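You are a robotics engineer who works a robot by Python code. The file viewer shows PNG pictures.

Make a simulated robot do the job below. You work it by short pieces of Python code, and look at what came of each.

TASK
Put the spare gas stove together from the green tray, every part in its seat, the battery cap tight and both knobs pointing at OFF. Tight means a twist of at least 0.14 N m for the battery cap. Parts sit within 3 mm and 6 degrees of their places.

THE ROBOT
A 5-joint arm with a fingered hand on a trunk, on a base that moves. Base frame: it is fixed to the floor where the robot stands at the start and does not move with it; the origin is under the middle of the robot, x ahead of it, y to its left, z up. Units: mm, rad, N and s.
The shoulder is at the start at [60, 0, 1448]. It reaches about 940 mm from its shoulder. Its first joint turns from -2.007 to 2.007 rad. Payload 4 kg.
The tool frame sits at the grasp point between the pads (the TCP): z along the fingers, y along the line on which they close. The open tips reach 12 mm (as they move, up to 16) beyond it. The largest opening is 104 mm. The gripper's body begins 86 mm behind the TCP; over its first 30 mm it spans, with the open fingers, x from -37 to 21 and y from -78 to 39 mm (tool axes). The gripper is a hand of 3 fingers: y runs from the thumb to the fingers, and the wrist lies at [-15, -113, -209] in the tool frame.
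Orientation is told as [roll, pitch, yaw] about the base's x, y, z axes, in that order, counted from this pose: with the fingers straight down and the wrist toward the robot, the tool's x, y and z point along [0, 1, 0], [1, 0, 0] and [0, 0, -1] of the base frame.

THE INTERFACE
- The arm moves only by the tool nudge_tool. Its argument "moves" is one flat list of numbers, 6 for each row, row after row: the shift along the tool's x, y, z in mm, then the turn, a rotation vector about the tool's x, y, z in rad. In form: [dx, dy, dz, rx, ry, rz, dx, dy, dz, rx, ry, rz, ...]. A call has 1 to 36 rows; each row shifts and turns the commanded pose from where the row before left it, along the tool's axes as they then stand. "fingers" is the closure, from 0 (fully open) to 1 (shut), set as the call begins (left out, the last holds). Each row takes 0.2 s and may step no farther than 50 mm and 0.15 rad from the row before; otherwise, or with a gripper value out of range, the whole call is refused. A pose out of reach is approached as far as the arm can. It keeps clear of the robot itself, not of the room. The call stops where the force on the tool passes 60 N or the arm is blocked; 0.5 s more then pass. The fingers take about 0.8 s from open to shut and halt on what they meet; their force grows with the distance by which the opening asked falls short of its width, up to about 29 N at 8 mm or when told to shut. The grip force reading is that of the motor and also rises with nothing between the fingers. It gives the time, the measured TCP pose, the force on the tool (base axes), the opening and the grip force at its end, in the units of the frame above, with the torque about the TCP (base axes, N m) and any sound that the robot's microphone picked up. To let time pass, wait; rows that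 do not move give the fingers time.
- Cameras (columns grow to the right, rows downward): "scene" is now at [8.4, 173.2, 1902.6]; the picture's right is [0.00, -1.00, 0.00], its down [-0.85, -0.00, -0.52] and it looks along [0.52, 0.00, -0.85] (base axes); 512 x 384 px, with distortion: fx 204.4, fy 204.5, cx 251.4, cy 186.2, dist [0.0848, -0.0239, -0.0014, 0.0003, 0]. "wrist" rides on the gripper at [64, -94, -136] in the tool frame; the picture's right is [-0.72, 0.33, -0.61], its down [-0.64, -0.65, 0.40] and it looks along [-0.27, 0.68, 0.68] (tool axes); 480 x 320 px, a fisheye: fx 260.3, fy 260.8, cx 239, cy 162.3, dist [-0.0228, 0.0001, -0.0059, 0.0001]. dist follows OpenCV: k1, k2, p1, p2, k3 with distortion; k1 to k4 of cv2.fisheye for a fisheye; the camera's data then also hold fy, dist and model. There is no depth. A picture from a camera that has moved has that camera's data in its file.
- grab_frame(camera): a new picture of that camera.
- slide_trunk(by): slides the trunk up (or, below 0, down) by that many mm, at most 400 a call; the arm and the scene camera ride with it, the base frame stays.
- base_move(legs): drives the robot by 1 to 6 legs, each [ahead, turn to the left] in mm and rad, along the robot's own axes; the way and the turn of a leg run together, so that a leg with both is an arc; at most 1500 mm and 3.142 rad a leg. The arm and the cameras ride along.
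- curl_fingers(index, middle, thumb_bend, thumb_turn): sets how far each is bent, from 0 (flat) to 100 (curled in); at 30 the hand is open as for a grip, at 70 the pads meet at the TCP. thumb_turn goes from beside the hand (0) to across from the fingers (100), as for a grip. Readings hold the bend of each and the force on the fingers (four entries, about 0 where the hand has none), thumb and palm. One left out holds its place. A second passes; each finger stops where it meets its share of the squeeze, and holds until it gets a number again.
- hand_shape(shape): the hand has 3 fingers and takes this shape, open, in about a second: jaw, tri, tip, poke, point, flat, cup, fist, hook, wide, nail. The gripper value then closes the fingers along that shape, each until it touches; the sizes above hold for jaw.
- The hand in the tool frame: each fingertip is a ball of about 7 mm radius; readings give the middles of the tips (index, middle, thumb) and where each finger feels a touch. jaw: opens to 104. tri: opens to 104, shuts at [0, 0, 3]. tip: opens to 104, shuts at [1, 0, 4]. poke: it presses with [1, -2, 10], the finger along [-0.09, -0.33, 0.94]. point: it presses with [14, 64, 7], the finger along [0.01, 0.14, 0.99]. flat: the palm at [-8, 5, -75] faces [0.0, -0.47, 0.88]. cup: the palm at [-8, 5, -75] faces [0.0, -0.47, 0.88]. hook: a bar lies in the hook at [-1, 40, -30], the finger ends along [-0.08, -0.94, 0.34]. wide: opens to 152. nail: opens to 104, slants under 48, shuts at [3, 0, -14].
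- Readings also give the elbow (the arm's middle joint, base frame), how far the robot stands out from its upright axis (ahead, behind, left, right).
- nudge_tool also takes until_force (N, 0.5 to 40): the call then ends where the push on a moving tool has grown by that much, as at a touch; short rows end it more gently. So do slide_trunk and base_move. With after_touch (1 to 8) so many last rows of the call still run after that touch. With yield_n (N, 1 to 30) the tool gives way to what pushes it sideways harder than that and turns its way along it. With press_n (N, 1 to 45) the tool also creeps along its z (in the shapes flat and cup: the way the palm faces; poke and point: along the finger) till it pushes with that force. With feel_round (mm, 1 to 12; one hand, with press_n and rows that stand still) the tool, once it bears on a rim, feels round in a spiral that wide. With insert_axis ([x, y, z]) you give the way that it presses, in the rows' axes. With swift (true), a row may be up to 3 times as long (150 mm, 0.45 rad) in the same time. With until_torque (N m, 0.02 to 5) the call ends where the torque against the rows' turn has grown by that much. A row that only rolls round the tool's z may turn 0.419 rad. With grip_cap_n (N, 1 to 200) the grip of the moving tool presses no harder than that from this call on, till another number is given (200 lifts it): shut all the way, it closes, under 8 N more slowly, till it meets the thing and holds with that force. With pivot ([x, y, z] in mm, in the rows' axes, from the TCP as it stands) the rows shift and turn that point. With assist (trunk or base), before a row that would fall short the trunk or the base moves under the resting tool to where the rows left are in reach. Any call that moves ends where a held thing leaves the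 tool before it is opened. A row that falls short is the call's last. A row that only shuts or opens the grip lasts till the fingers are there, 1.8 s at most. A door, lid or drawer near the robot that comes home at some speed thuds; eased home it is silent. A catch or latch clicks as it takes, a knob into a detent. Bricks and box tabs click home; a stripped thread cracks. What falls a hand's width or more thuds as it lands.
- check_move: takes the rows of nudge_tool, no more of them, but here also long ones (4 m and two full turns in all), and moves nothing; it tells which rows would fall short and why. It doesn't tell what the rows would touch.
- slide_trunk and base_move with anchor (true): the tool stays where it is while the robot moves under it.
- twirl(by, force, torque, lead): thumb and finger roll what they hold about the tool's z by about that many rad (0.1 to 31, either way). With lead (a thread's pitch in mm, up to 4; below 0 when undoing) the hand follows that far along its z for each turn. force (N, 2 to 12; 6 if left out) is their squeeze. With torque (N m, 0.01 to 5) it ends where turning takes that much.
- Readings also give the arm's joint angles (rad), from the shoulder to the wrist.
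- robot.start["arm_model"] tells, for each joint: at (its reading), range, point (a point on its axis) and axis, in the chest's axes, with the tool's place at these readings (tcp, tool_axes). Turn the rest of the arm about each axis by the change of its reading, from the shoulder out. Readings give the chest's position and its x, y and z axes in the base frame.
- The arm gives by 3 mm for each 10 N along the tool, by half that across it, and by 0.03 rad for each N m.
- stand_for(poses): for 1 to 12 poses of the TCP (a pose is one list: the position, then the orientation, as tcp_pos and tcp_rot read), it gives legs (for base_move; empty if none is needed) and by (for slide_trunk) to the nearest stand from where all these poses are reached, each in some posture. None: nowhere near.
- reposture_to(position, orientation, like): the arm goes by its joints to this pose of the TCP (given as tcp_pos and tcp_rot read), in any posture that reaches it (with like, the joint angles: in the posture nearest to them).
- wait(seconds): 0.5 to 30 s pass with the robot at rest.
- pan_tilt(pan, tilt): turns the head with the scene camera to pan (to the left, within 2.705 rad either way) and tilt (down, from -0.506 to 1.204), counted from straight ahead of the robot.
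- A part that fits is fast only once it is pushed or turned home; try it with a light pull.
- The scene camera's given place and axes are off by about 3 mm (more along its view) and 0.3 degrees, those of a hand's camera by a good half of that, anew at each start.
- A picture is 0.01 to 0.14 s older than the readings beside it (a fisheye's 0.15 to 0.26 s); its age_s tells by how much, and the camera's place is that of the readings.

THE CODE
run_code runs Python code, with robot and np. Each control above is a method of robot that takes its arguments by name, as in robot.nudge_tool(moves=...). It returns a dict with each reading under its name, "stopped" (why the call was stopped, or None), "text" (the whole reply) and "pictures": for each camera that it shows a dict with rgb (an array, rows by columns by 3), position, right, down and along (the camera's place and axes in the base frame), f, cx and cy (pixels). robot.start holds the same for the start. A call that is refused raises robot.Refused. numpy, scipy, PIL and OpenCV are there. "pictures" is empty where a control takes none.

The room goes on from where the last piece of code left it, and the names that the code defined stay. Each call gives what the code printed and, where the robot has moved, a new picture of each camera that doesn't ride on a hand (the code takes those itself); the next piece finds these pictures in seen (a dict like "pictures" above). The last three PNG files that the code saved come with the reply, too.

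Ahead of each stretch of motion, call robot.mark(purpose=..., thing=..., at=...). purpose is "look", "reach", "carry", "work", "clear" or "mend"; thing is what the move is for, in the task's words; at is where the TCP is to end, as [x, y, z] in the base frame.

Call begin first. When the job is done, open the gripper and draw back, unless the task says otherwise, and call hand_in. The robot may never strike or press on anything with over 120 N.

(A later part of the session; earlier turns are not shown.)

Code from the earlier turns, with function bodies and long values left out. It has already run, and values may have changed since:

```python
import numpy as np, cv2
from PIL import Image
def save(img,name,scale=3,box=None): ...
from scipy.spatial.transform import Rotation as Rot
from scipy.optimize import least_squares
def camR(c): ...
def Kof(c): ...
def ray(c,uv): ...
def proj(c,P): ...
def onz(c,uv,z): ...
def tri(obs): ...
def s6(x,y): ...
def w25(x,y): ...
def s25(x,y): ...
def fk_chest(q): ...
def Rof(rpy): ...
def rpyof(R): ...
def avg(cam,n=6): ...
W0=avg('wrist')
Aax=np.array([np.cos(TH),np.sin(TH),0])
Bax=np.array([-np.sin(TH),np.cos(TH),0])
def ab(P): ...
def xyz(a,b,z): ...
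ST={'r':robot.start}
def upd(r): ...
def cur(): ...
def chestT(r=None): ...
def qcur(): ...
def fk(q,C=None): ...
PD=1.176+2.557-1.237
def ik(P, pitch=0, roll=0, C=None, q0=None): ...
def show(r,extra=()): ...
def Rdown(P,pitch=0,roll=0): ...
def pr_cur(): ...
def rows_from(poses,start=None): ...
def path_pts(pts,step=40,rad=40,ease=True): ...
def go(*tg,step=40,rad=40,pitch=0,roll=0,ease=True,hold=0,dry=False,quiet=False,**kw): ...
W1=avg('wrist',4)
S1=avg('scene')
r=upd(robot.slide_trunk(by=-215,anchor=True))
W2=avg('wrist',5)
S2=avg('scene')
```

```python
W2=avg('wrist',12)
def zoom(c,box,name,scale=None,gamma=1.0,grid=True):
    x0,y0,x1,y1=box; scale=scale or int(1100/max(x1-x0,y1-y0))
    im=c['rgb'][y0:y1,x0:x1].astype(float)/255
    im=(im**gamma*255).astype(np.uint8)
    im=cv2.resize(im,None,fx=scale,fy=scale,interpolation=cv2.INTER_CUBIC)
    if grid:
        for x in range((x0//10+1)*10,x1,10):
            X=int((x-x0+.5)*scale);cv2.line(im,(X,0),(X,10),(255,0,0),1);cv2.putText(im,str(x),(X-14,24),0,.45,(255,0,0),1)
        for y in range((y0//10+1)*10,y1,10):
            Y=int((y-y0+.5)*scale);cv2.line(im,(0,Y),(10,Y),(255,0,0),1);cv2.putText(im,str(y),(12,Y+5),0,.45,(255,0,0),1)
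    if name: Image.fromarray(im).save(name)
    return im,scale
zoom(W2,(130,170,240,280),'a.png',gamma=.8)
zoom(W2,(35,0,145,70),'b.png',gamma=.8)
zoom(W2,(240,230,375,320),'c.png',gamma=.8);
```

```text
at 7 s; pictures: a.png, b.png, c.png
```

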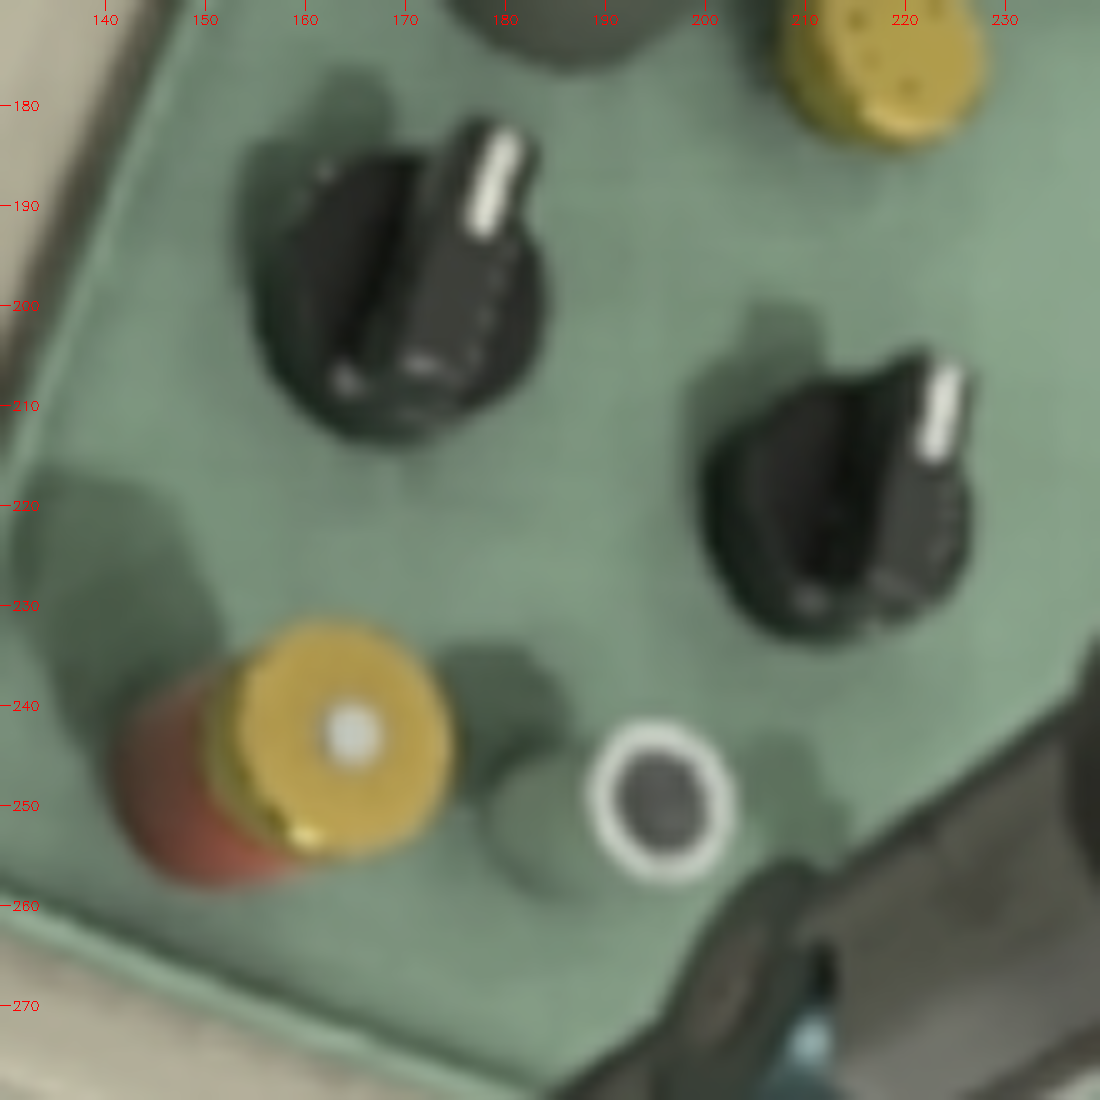

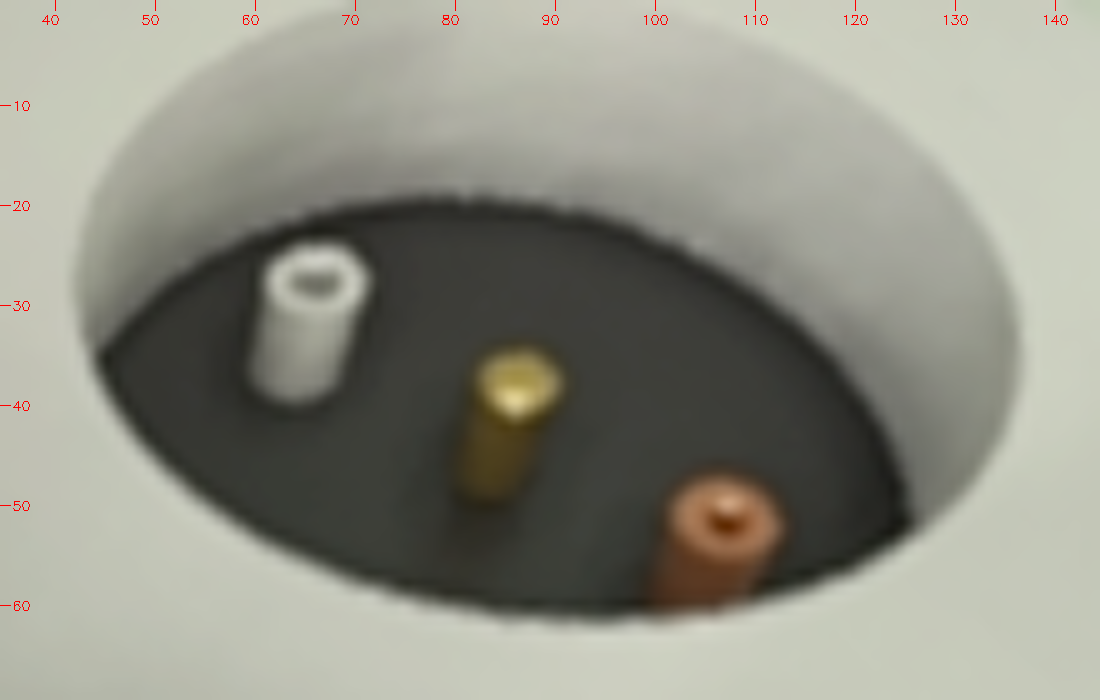

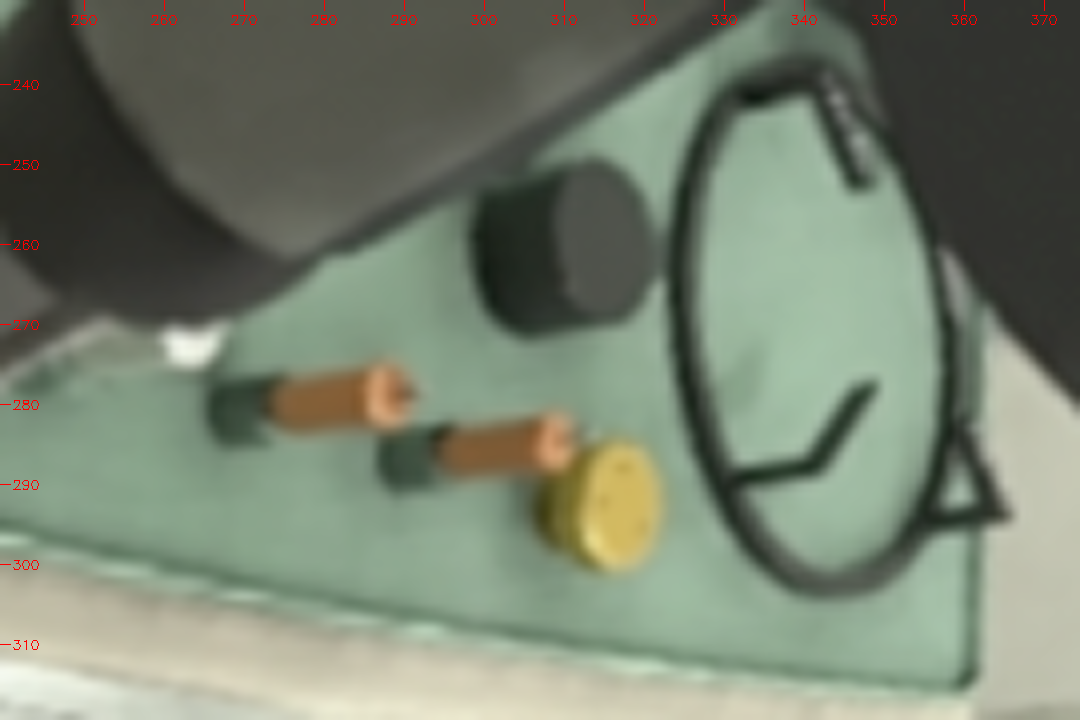

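```python
zoom(W1,(165,25,255,95),'a.png',gamma=.8)
zoom(W1,(280,235,380,320),'b.png',gamma=.8)
zoom(W0,(190,80,320,175),'c.png',gamma=.8);
```

```text
at 7 s; pictures: a.png, b.png, c.png
```

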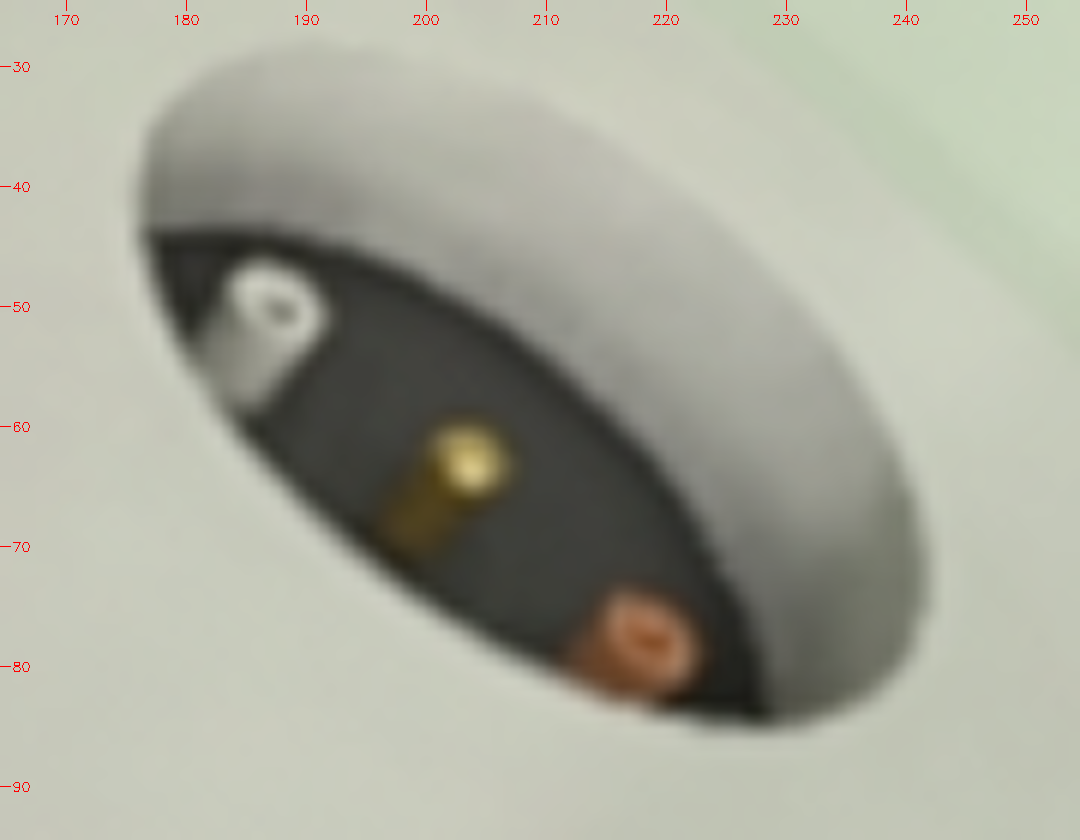

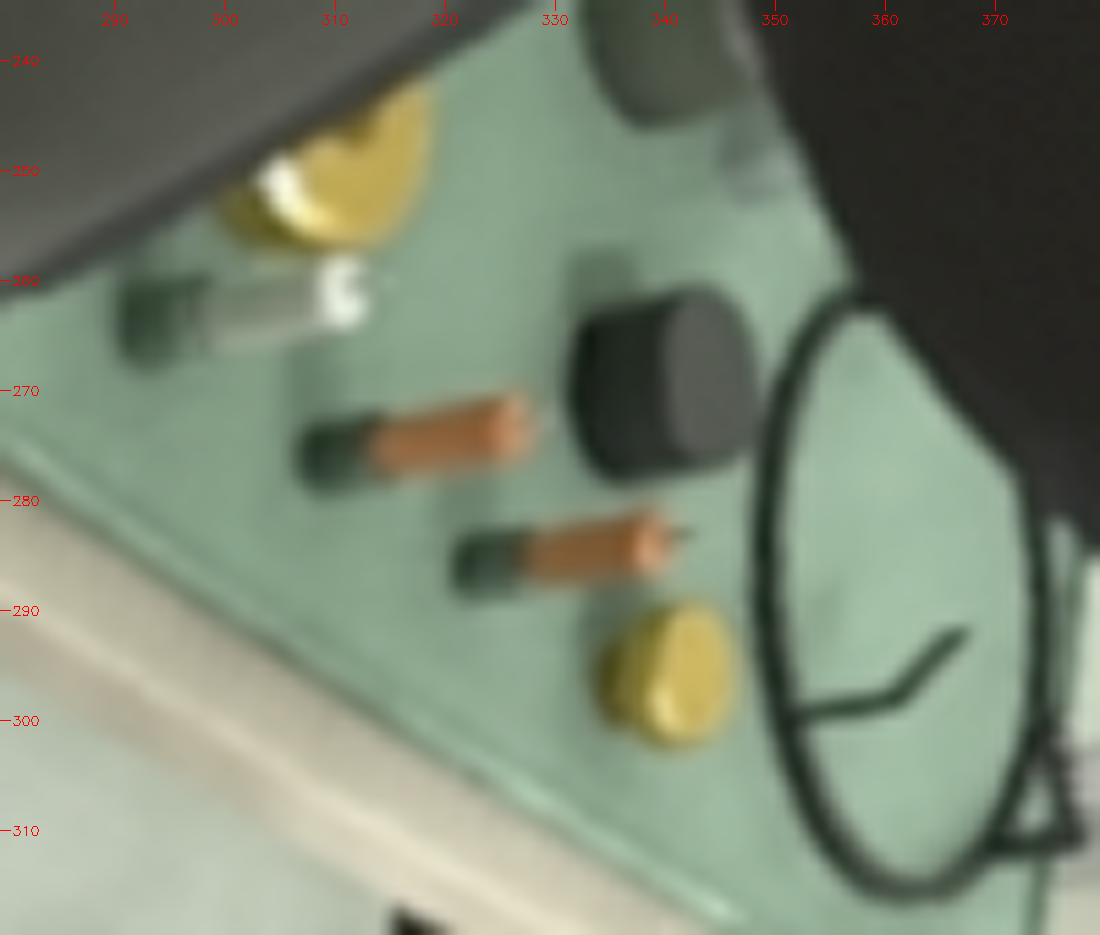

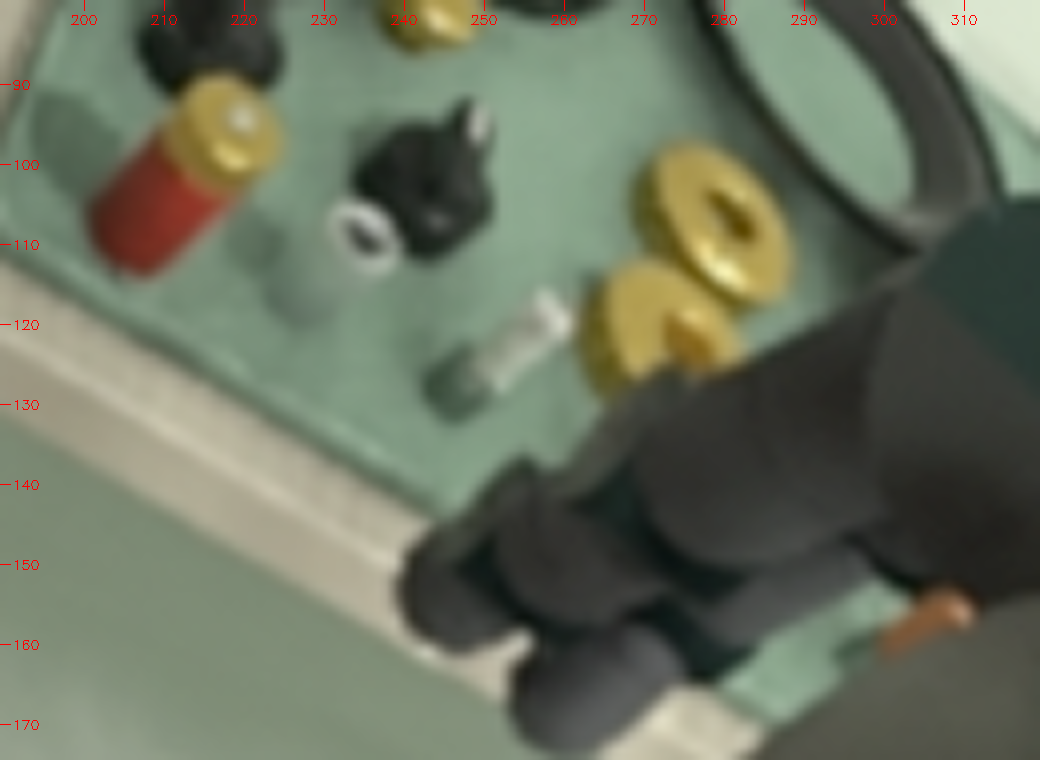

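```python
def T_(n,*obs):
    P,e=tri(obs);print(n,ab(P).round(1),[list(x) for x in np.round(e,1).tolist()]);return P
T_('wsock',(W1,(187.6,49.8)),(W2,(66.2,27.6)))
T_('jet',(W1,(203.5,62.8)),(W2,(86.4,37.7)))
T_('osock',(W1,(218.6,77.7)),(W2,(107.1,51.1)))
T_('opin1',(W1,(325.8,273.5)),(W2,(288,278.8)),(W0,(308.8,155.3)))
T_('opin2',(W1,(338.8,283.9)),(W2,(308.9,284.6)))
T_('opin1 foot',(W1,(309,276.3)),(W2,(268.7,281)))
T_('cap',(W1,(344,268.8)),(W2,(314.8,259.6)))
T_('ycap2',(W1,(342.3,295.7)),(W2,(317,292.6)))
T_('batt nub',(W0,(219.8,94.2)),(W2,(164.7,243)))
T_('spring',(W0,(235.2,109.1)),(W2,(195.6,249.7)))
T_('spring foot',(W0,(226.8,116)),(W2,(184.5,251.8)))
print('wpin1',ab(onz(W0,(258.2,118.8),872)),'wpin2',ab(onz(W1,(310.6,261),872)))
def s4(x,y): return ((x+.5)/4-.5+130,(y+.5)/4-.5+100)
T_('wpin1',(W0,(258.2,118.8)),(S2,s4(805,388)))
T_('wpin2',(W1,(310.6,261)),(S2,s4(853,391)))
for n,a in [('Lw',(236,243)),('Lj',(269,242)),('Lo',(302,243)),('Rw',(488,245)),('Rj',(521,245)),('Ro',(554,245))]: print(n,ab(onz(S2,s4(*a),875)))
for n,a in [('batt',(398,181)),('spL',(349,316)),('spR',(422,318))]: print(n,ab(onz(S2,s4(*a),895)))
```

```text
wsock [834.4 151.9 863.1] [[-0.0, 0.1], [0.0, -0.1]]
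jet [835.8 109.7 864.2] [[-0.0, 0.0], [0.0, -0.0]]
osock [834.3  66.6 863.1] [[0.0, -0.0], [0.0, 0.0]]
opin1 [ 634.9 -356.2  846.5] [[3.3, 4.1], [7.2, -0.9], [-9.0, -2.2]]
opin2 [ 623.8 -372.7  863.4] [[0.2, 0.1], [-0.2, -0.1]]
opin1 foot [ 624.6 -318.   822.7] [[-0.0, -0.0], [0.0, 0.0]]
cap [ 680.2 -408.2  847.2] [[0.1, 0.0], [-0.2, -0.0]]
ycap2 [ 618.5 -425.4  842.9] [[0.1, 0.0], [-0.2, -0.0]]
batt nub [ 613.7 -112.2  876. ] [[0.3, 0.1], [-0.6, -0.2]]
spring [ 625.9 -160.1  856.2] [[0.2, 0.1], [-0.3, -0.1]]
spring foot [ 626.1 -158.7  829.2] [[-0.0, -0.0], [0.1, 0.0]]
wpin1 [ 619.753 -205.39   872.   ] wpin2 [ 620.346 -257.591  872.   ]
wpin1 [ 615.  -202.9  875.6] [[0.1, 0.1], [-0.1, -0.0]]
wpin2 [ 615.  -254.6  874.7] [[-0.4, 1.5], [-0.3, -0.6]]
Lw [818.372 467.657 875.   ]
Lj [820.499 427.055 875.   ]
Lo [819.407 385.798 875.   ]
Rw [818.157 151.884 875.   ]
Rj [818.337 110.277 875.   ]
Ro [818.468  68.71  875.   ]
batt [905.977 268.64  895.   ]
spL [696.537 312.904 895.   ]
spR [694.289 228.079 895.   ]
at 7 s; pictures: none, as the robot has not moved
```

```python
print('wpin1',ab(onz(W0,(258.2,118.8),863)),'wpin2',ab(onz(W1,(310.6,261),863)))
robot.mark(purpose='reach',thing='white ignition pin',at=list(xyz(625,-211,857)))
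r=go(xyz(625,-210,905),fingers=0.66)
print(r['fingertips'],r['bend'])
W3=avg('wrist',8)
save(W3['rgb'],'a.png',3)
zoom(W3,(70,140,250,290),'b.png',gamma=.8);
```

```text
wpin1 [ 631.362 -212.243  863.   ] wpin2 [ 627.339 -267.574  863.   ]
t 8.9 stop None | ab [ 623.4 -209.7  903.4] rot [0.0, 0.005, -0.176] F [-0.2, -0.1, 0.4] T [0.02, -0.04, -0.01] gap 34.9 gf 0.0 ff [0.0, 0.1, 0.1, 0.0, 0.1, 0.1]
    joints allow a turn about the tool's z of [0.0, 0.0]
   err [-1.7 -0.2 -1.6]
[[5.4, 20.8, 3.0], [-10.8, 22.6, 3.3], [0.9, -22.2, 1.6]] [60.0, 58.0, 57.0, 100.0]
at 9 s; pictures: scene, a.png, b.png
```

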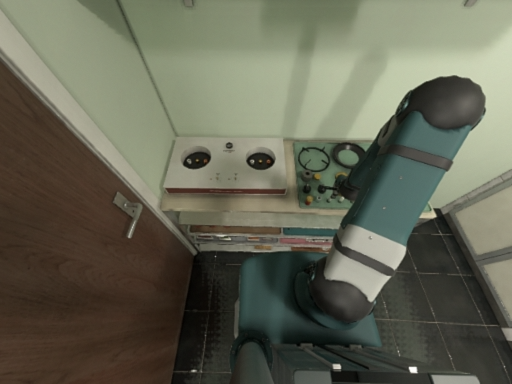

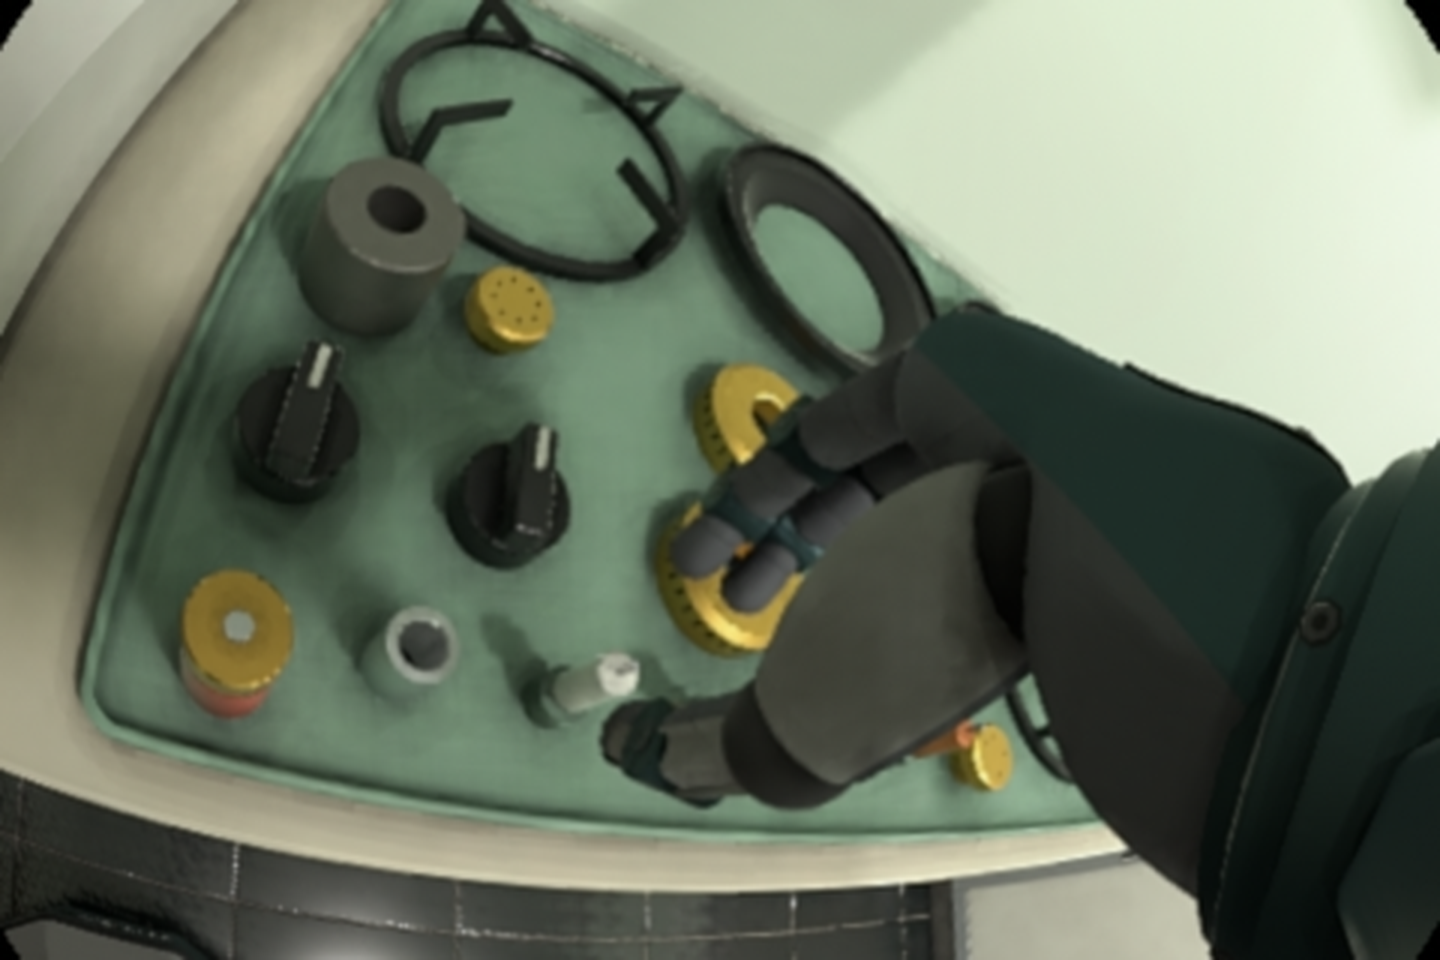

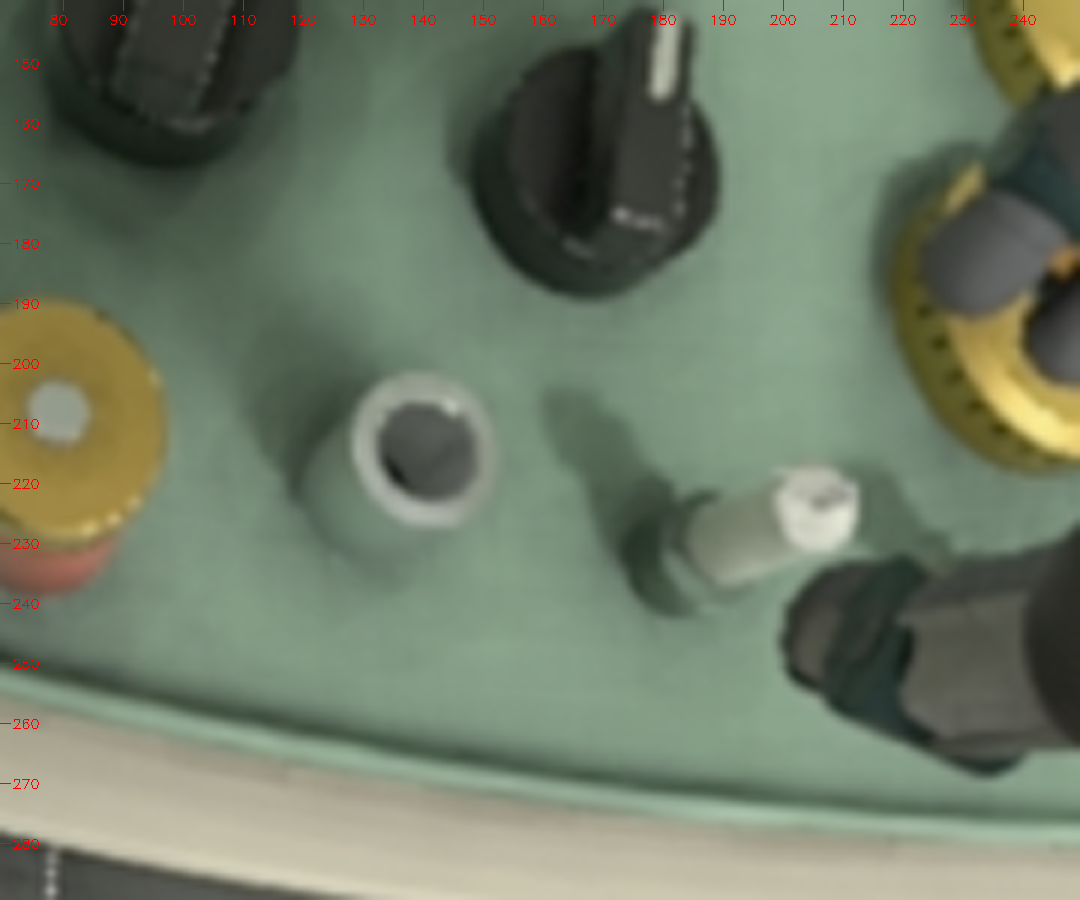

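```python
from scipy.ndimage import map_coordinates, gaussian_filter
def circ(c,r,ang): 
    return xyz(*c)+r*(np.cos(ang)[:,None]*Aax+np.sin(ang)[:,None]*Bax)
def edges(cam,c,r,ang,win=2.5,sign=0):
    if '_f' not in cam: cam['_f']=gaussian_filter(cam['rgb'].astype(float)**.8*3,(.5,.5,0))
    uv=proj(cam,circ(c,r,ang)); t=proj(cam,circ(c,r,ang+.01))-uv; t/=np.linalg.norm(t,axis=1)[:,None]
    n=np.c_[t[:,1],-t[:,0]]; o=proj(cam,circ(c,r*1.05,ang))-uv; n*=np.sign((n*o).sum(1))[:,None]
    s=np.arange(-win-.5,win+.51,.125); pts=uv[:,None]+n[:,None]*s[None,:,None]
    v=np.stack([map_coordinates(cam['_f'][...,k],[pts[...,1],pts[...,0]],order=3,mode='nearest') for k in range(3)],-1)
    d=v[:,8:]-v[:,:-8]; g=np.linalg.norm(d,axis=-1)
    if sign: g=g*(np.sign(d.sum(-1))==sign)
    ss=s[4:-4]; i=g.argmax(1); H,W=cam['rgb'].shape[:2]
    ok=(i>0)&(i<len(ss)-1)&(g.max(1)>4)&(uv[:,0]>2)&(uv[:,0]<W-3)&(uv[:,1]>2)&(uv[:,1]<H-3)
    return ang[ok],(uv+n*ss[i][:,None])[ok],n[ok]
def fitc(views,c0,r0,fix='',win=2.5,sign=0,it=4,name='',N=60,pr=True):
    x=np.r_[c0,r0].astype(float); free=[i for i,k in enumerate('abzr') if k not in fix]
    views=[v if isinstance(v,tuple) else (v,0,360) for v in views]
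    for k in range(it):
        E=[(v[0],)+edges(v[0],x[:3],x[3],np.radians(np.linspace(v[1],v[2],N,endpoint=False)),max(1.25,win*(.75**k)),sign) for v in views]
        def res(y):
            z=x.copy();z[free]=y
            return np.concatenate([((proj(c,circ(z[:3],z[3],a))-p)*n).sum(1) for c,a,p,n in E if len(a)])
        s=least_squares(res,x[free],loss='cauchy',f_scale=.3);x[free]=s.x
    if pr: print(name,x.round(2),'n',len(s.fun),'mad',np.median(abs(s.fun)).round(2))
    return x
def over(cam,box,name,circs=(),pts=(),gamma=.8,scale=None,lines=()):
    im,sc_=zoom(cam,box,None,scale,gamma); im=im.copy()
    f=lambda uv:((np.atleast_2d(uv)-np.array(box[:2])+.5)*sc_).astype(int)
    for x in circs:
        for p in f(proj(cam,circ(x[:3],x[3],np.linspace(0,2*np.pi,48,endpoint=False)))): cv2.circle(im,tuple(int(v) for v in p),1,(255,0,255),-1)
    for P in pts:
        p=f(proj(cam,xyz(*P)))[0]; cv2.drawMarker(im,tuple(int(v) for v in p),(0,255,255),cv2.MARKER_CROSS,12,1)
    for P,Q in lines:
        p=f(proj(cam,np.array([xyz(*P),xyz(*Q)]))); cv2.line(im,tuple(int(v) for v in p[0]),tuple(int(v) for v in p[1]),(0,255,255),1)
    if name: Image.fromarray(im).save(name)
    return im
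T_('batt nub',(W0,(219.8,94.2)),(W2,(164.7,243)),(W3,(79.3,208)))
T_('batt nub',(W2,(164.7,243)),(W3,(79.3,208)))
T_('spring',(W0,(235.2,109.1)),(W2,(195.6,249.7)),(W3,(140.2,214.3)))
T_('spring',(W2,(195.6,249.7)),(W3,(140.2,214.3)))
T_('wpin1',(W0,(258.2,118.8)),(W3,(205.7,224)))
bt=fitc([W2,W3],(614,-112,873),12.5,name='batt top')
sp=fitc([W2,W3],(626,-160,856),9.5,name='tube top')
wp=fitc([W3],(*ab(onz(W3,(205.7,224),863))[:2],863),5.5,fix='z',name='wpin1')
p,R=cur(); tips=[ab(p+R@np.array(t)) for t in ST['r']['fingertips']]
over(W3,(160,160,280,280),'a.png',[wp],tips)
ws=fitc([W1,W2],(834.4,151.9,863),7.5,name='wsock',win=1.5);os_=fitc([W1,W2],(834.3,66.6,863),7.5,name='osock',win=1.5)
wl=fitc([W1,W2],(835,109.5,887),64,name='well rim',win=5)
over(W2,(30,0,150,80),'b.png',[ws,os_,wl]);
```

```text
batt nub [ 613.5 -113.1  875.5] [[0.5, 0.6], [-0.1, 0.3], [-1.9, -2.1]]
batt nub [ 614.5 -114.7  870.8] [[-0.2, 0.6], [0.1, -1.1]]
spring [ 625.1 -160.5  856.5] [[0.4, 0.3], [-0.0, 0.5], [-1.3, -1.5]]
spring [ 627.1 -163.6  849.8] [[-0.2, 0.6], [0.1, -1.0]]
wpin1 [ 623.  -209.2  870.2] [[0.9, 0.3], [-2.4, -0.5]]
batt top [ 614.59 -114.62  869.57   12.95] n 103 mad 0.27
tube top [ 627.26 -162.38  848.73    8.59] n 96 mad 0.19
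wpin1 [ 625.04 -215.69  863.      6.18] n 57 mad 0.23
wsock [833.91 151.74 863.4    8.91] n 106 mad 0.13
osock [833.6   66.24 863.31   8.63] n 120 mad 0.12
well rim [832.96 108.63 891.44  75.42] n 110 mad 0.15
at 9 s; pictures: a.png, b.png
```

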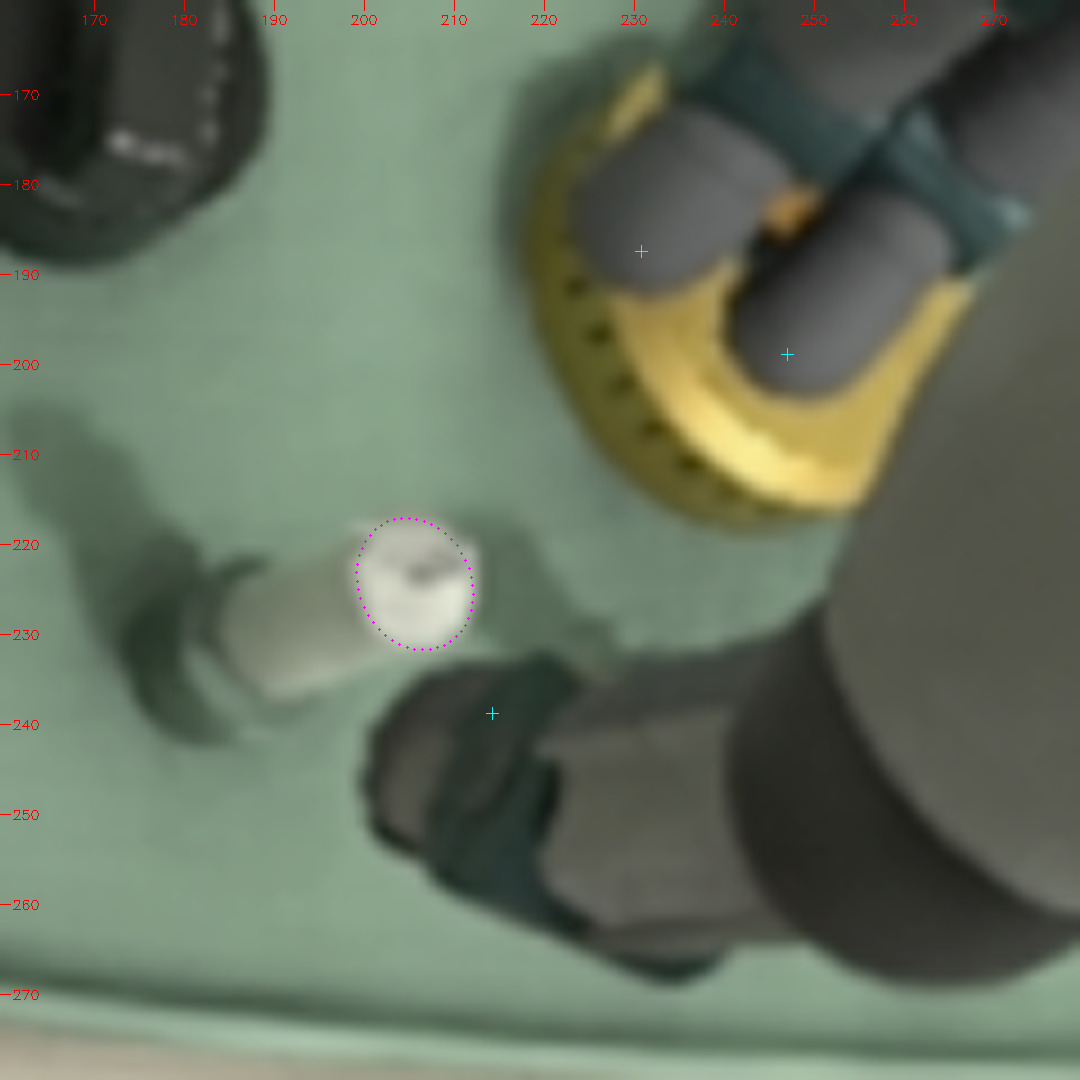

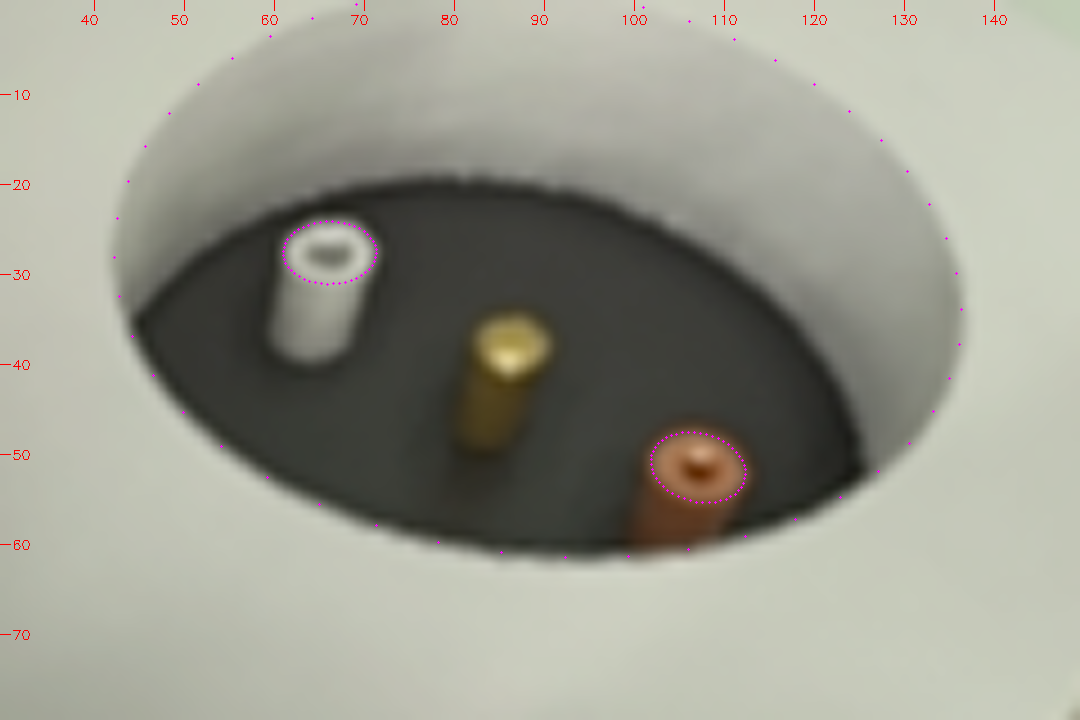

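```python
OBS={}  # name -> {view: uv}
VIEWS={'W0':W0,'W1':W1,'W2':W2,'W3':W3}
def ob(name,v,uv,z=None,r=None,arc=(0,360),win=1.5):
    cam=VIEWS[v]
    if r:
        c=ab(onz(cam,uv,z)); x=fitc([(cam,*arc)],c,r,fix='z',win=win,pr=False); u2=proj(cam,xyz(*x[:3]))
        print(name,v,np.round(u2-uv,1),'r',x[3].round(1)); uv=u2
    OBS.setdefault(name,{})[v]=np.array(uv,float)
ob('nub','W0',(219.8,94.2));ob('nub','W2',(164.7,243));ob('nub','W3',(79.3,208))
ob('tube','W0',(235.2,109.1));ob('tube','W2',(195.6,249.7),852,9.3);ob('tube','W3',(140.2,214.3),852,9.3)
ob('wpin1','W0',(258.2,118.8));ob('wpin1','W3',(205.7,224),865,6)
ob('wsock','W1',(187.6,49.8));ob('wsock','W2',(66.2,27.6))
ob('jet','W1',(203.5,62.8));ob('jet','W2',(86.4,37.7))
ob('osock','W1',(218.6,77.7));ob('osock','W2',(107.1,51.1))
ob('opin1','W1',(325.8,273.5));ob('opin1','W2',(288,278.8))
ob('opin2','W1',(338.8,283.9));ob('opin2','W2',(308.9,284.6))
ob('cap','W1',(344,268.8));ob('cap','W2',(314.8,259.6))
ob('ycap2','W1',(342.3,295.7));ob('ycap2','W2',(317,292.6))
zoom(W3,(70,30,200,170),'a.png',gamma=.7)
zoom(W2,(150,110,260,230),'b.png',gamma=.7)
zoom(W0,(200,25,290,115),'c.png',gamma=.7);
```

```text
tube W2 [3.4 1.9] r 15.1
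tube W3 [0.4 0. ] r 10.1
wpin1 W3 [-0.   0.4] r 6.1
at 9 s; pictures: a.png, b.png, c.png
```

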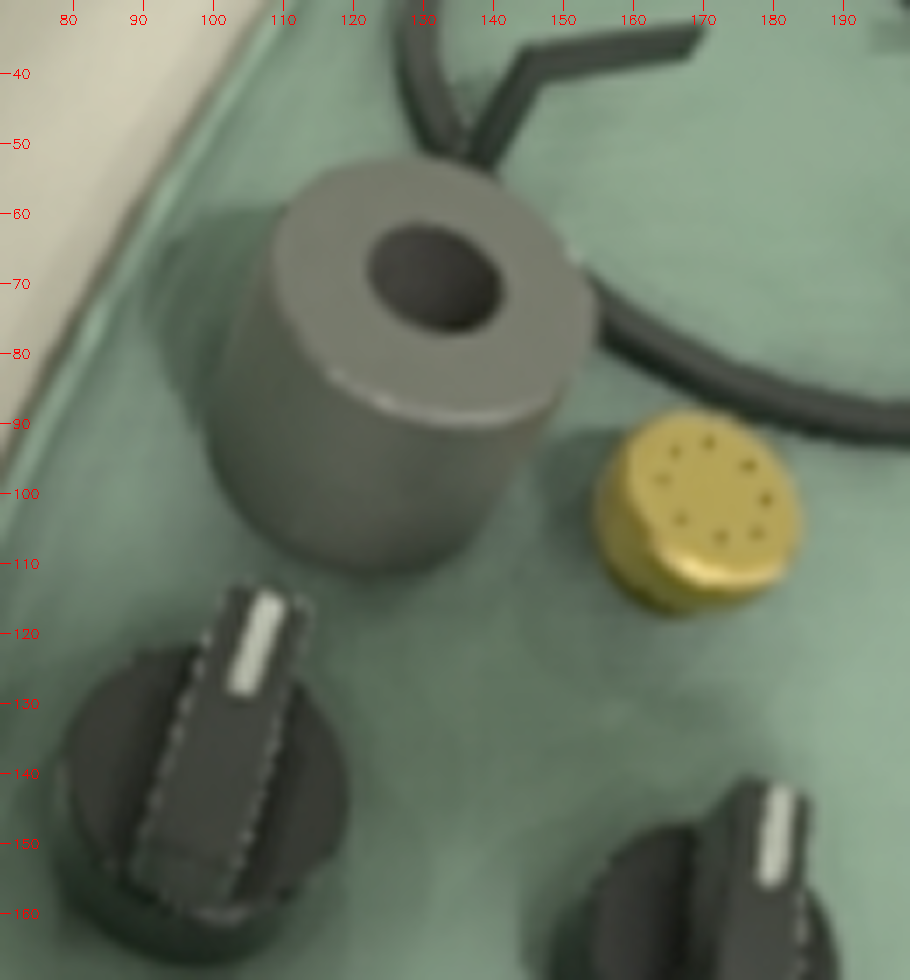

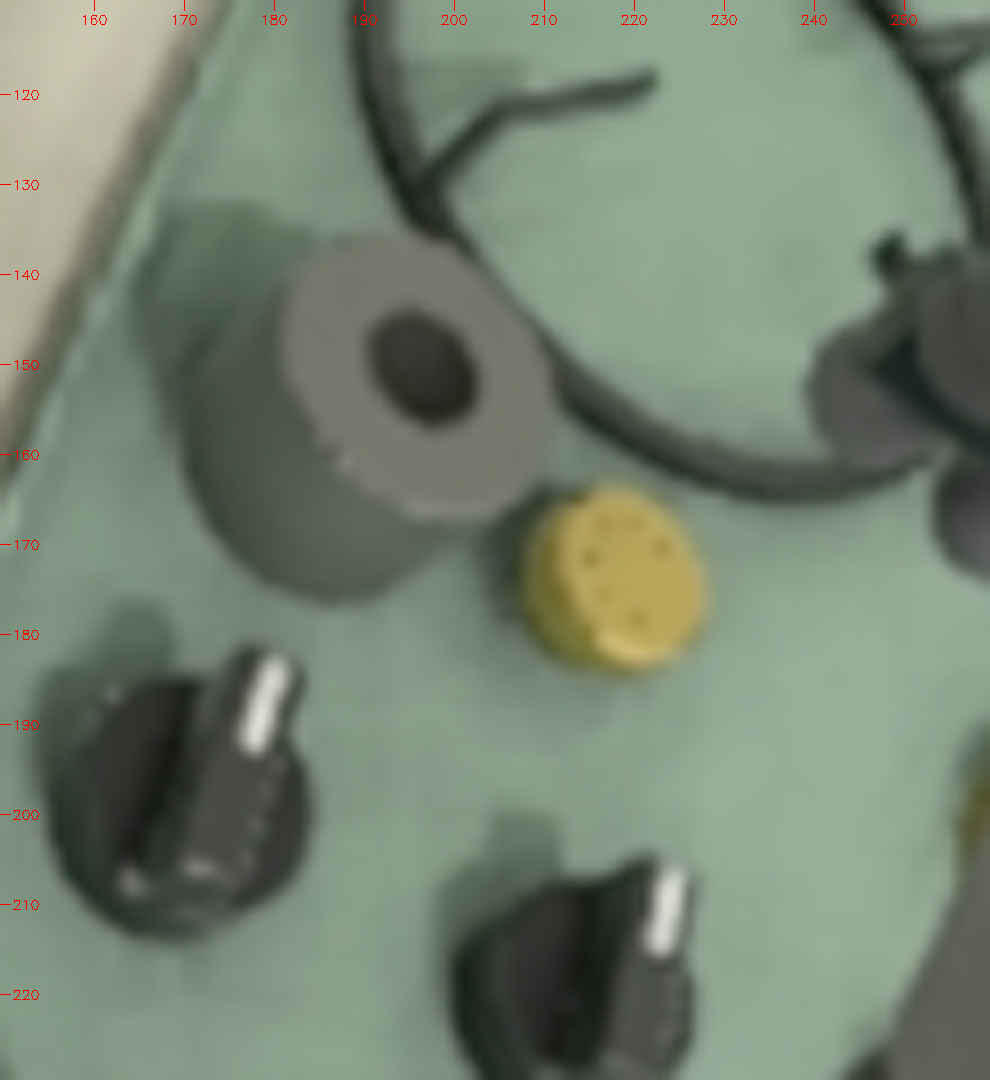

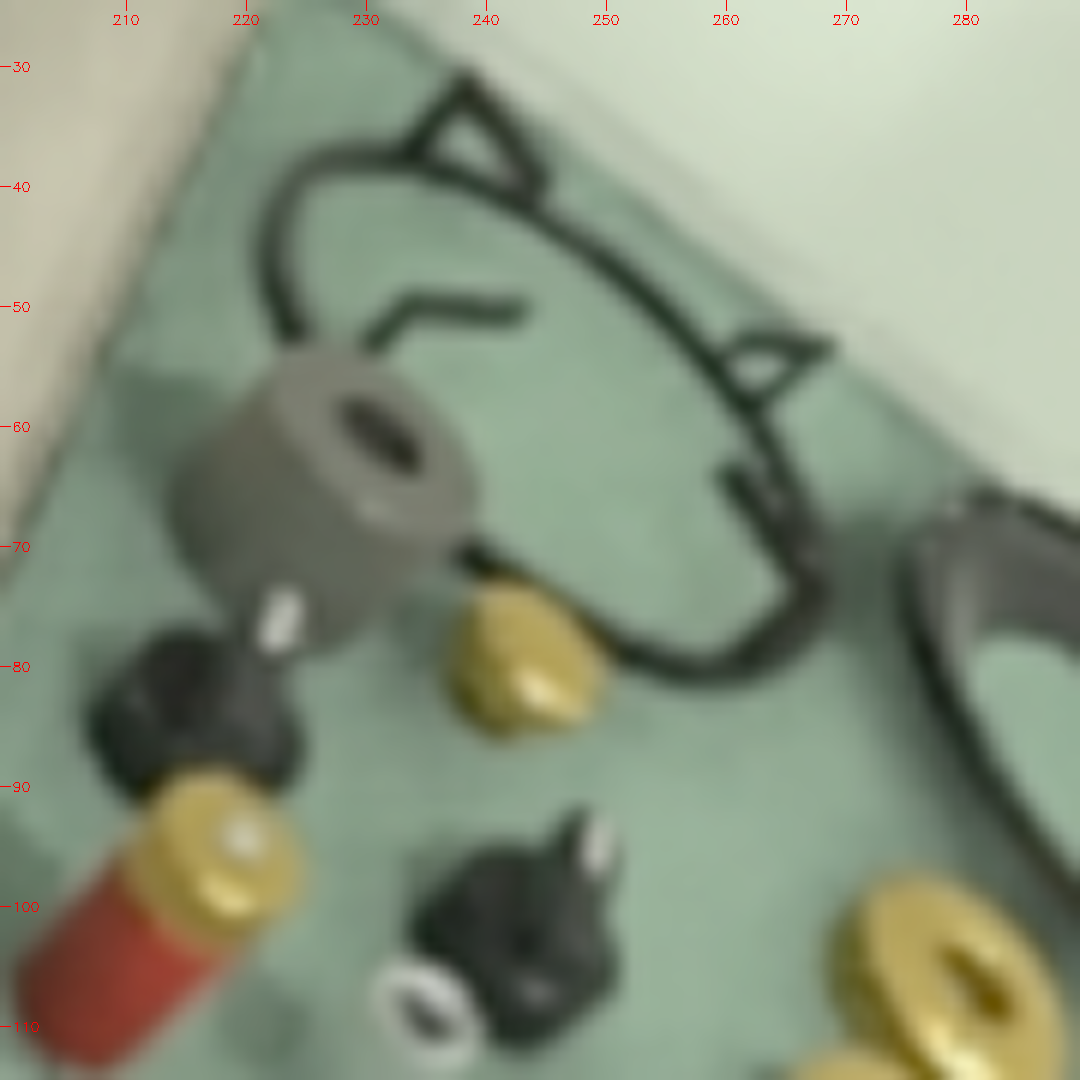

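```python
ob('tube','W2',(195.6,249.7))
ob('grey1','W0',(231.2,60.9));ob('grey1','W2',(196.6,150.5));ob('grey1','W3',(131.7,69.2))
ob('k1mark','W0',(222.9,76.2));ob('k1mark','W2',(178.9,187.6));ob('k1mark','W3',(106.1,121.5))
ob('k2mark','W0',(249.2,94.8));ob('k2mark','W2',(223.6,210.6));ob('k2mark','W3',(180.4,148.7))
ob('ycap1','W2',(219.6,173.1));ob('ycap1','W3',(171.4,99.6))
ob('prong','W0',(243.3,50.3));ob('prong','W2',(222.2,118.2));ob('prong','W3',(169.6,34.5))
ob('elbow','W0',(233.6,49.8));ob('elbow','W2',(205.2,121.9));ob('elbow','W3',(145.8,38.6))
def corr(cam,m,d=np.zeros(6)):
    c={k:v for k,v in cam.items()}; R=camR(cam)
    c['position']=np.array(cam['position'])+R@m[:3]+d[:3]
    R2=Rot.from_rotvec(d[3:]).as_matrix()@R@Rot.from_rotvec(m[3:6]).as_matrix()
    c['right'],c['down'],c['along']=R2.T
    return c
def BA(sp=.5,sr=.002,pr=True,spx=.25,extra=None):
    names=[n for n in OBS if len(OBS[n])>1]; vs=list(VIEWS)
    P0=np.array([tri([(VIEWS[v],u) for v,u in OBS[n].items()])[0] for n in names])
    def unpack(x): return x[:6],x[6:6+6*len(vs)].reshape(-1,6),x[6+6*len(vs):].reshape(-1,3)
    idx={v:[(i,OBS[n][v]) for i,n in enumerate(names) if v in OBS[n]] for v in vs}
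    def res(x):
        m,D,P=unpack(x); out=[m[:3]/1.7,m[3:]/.003,(D[:,:3]/sp).ravel(),(D[:,3:]/sr).ravel()]
        for v,d in zip(vs,D):
            if idx[v]:
                c=corr(VIEWS[v],m,d); out.append(((proj(c,P[[i for i,_ in idx[v]]])-np.array([u for _,u in idx[v]]))/spx).ravel())
        if extra: out.append(extra(dict(zip(names,ab(P)))))
        return np.concatenate(out)
    x0=np.r_[np.zeros(6+6*len(vs)),P0.ravel()]
    s=least_squares(res,x0,x_scale='jac',loss='soft_l1',f_scale=2)
    m,D,P=unpack(s.x)
    CV={v:corr(VIEWS[v],m,d) for v,d in zip(vs,D)}
    if pr:
        print('cost',round(s.cost,1),'mount',m[:3].round(2),(m[3:]*1000).round(1))
        for v,d in zip(vs,D): print(' ',v,d[:3].round(2),(d[3:]*1000).round(1))
        for n,p in zip(names,P): print('  ',n,ab(p).round(1),'res',max(np.abs(proj(CV[v],p)-u).max() for v,u in OBS[n].items()).round(2))
    return m,CV,dict(zip(names,ab(P)))
M,CV,PT=BA()
```

```text
cost 8.1 mount [-0.41  0.48 -0.72] [-3.   1.2  1.1]
  W0 [-0.05 -0.19  0.08] [-1.8  0.4 -0.8]
  W1 [-0. -0. -0.] [-0.5 -0.1  0. ]
  W2 [-0.06 -0.21 -0.09] [-0.5  0.6 -0.8]
  W3 [0.1  0.43 0.01] [ 2.4 -1.2  0.3]
   nub [ 612.1 -113.5  875.1] res 0.01
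   tube [ 624.  -161.3  855.4] res 0.21
   wpin1 [ 622.6 -211.3  868.2] res 0.52
   wsock [832.6 150.2 863.1] res 0.07
   jet [833.7 108.  864.4] res 0.0
   osock [831.9  65.1 863.5] res 0.06
   opin1 [ 621.1 -317.9  865.9] res 0.09
   opin2 [ 620.6 -372.4  864.5] res 0.07
   cap [ 676.5 -407.5  848.5] res 0.02
   ycap2 [ 615.  -424.6  844.3] res 0.02
   grey1 [ 754.7 -124.7  862.8] res 0.17
   k1mark [ 692.7 -118.2  856.6] res 0.12
   k2mark [ 691.2 -189.8  856.2] res 0.17
   ycap1 [ 752.2 -177.   846.5] res 0.21
   prong [ 848.1 -153.9  855.3] res 0.1
   elbow [ 820.2 -127.3  854.6] res 0.1
at 9 s; pictures: none, as the robot has not moved
```

```python
RD={}
def snap(name,n=6):
    c=avg('wrist',n); VIEWS[name]=c; RD[name]=ST['r']
    T=fk(qcur());p,R=cur()
    print('snap',name,'fk-read',(T[:3,3]-p).round(1),(Rot.from_matrix(T[:3,:3]@R.T).as_rotvec()*1000).round(1))
    CV[name]=corr(c,M); return CV[name]
def tcp_for(a,b,z,off=(0,0,0),pitch=0,roll=0):
    P=xyz(a,b,z);Q=P.copy()
    for _ in range(3): Q=P-Rdown(Q,pitch,roll)@np.array(off,float)
    return Q
T=fk(qcur());p,R=cur();print((T[:3,3]-p).round(1),(Rot.from_matrix(T[:3,:3]@R.T).as_rotvec()*1000).round(1))
print(ab(onz(CV['W3'],OBS['wpin1']['W3'],866)))
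tg=tcp_for(623.2,-212.3,859,(-2.5,1,0))
robot.mark(purpose='reach',thing='white ignition pin',at=list(tg))
go(tg,step=20)
W4=snap('W4')
over(W4,(160,150,290,280),'a.png',[(623.2,-212.3,866,6)]);
```

```text
[0.  1.3 0.2] [-1.6  1.2 -3.1]
[ 623.277 -212.757  866.   ]
t 10.4 stop None | ab [ 624.  -210.7  859.5] rot [0.002, 0.0, -0.186] F [-0.4, -0.2, 0.5] T [-0.03, -0.02, -0.01] gap 34.8 gf 0.0 ff [0.1, 0.1, 0.0, 0.0, 0.0, 0.0]
    joints allow a turn about the tool's z of [0.0, 0.0]
   err [ 0.8 -0.9  0.5]
snap W4 fk-read [-0.9  1.3 -0.8] [ 1.1 -0.2 -1.5]
at 10 s; pictures: scene, a.png
```

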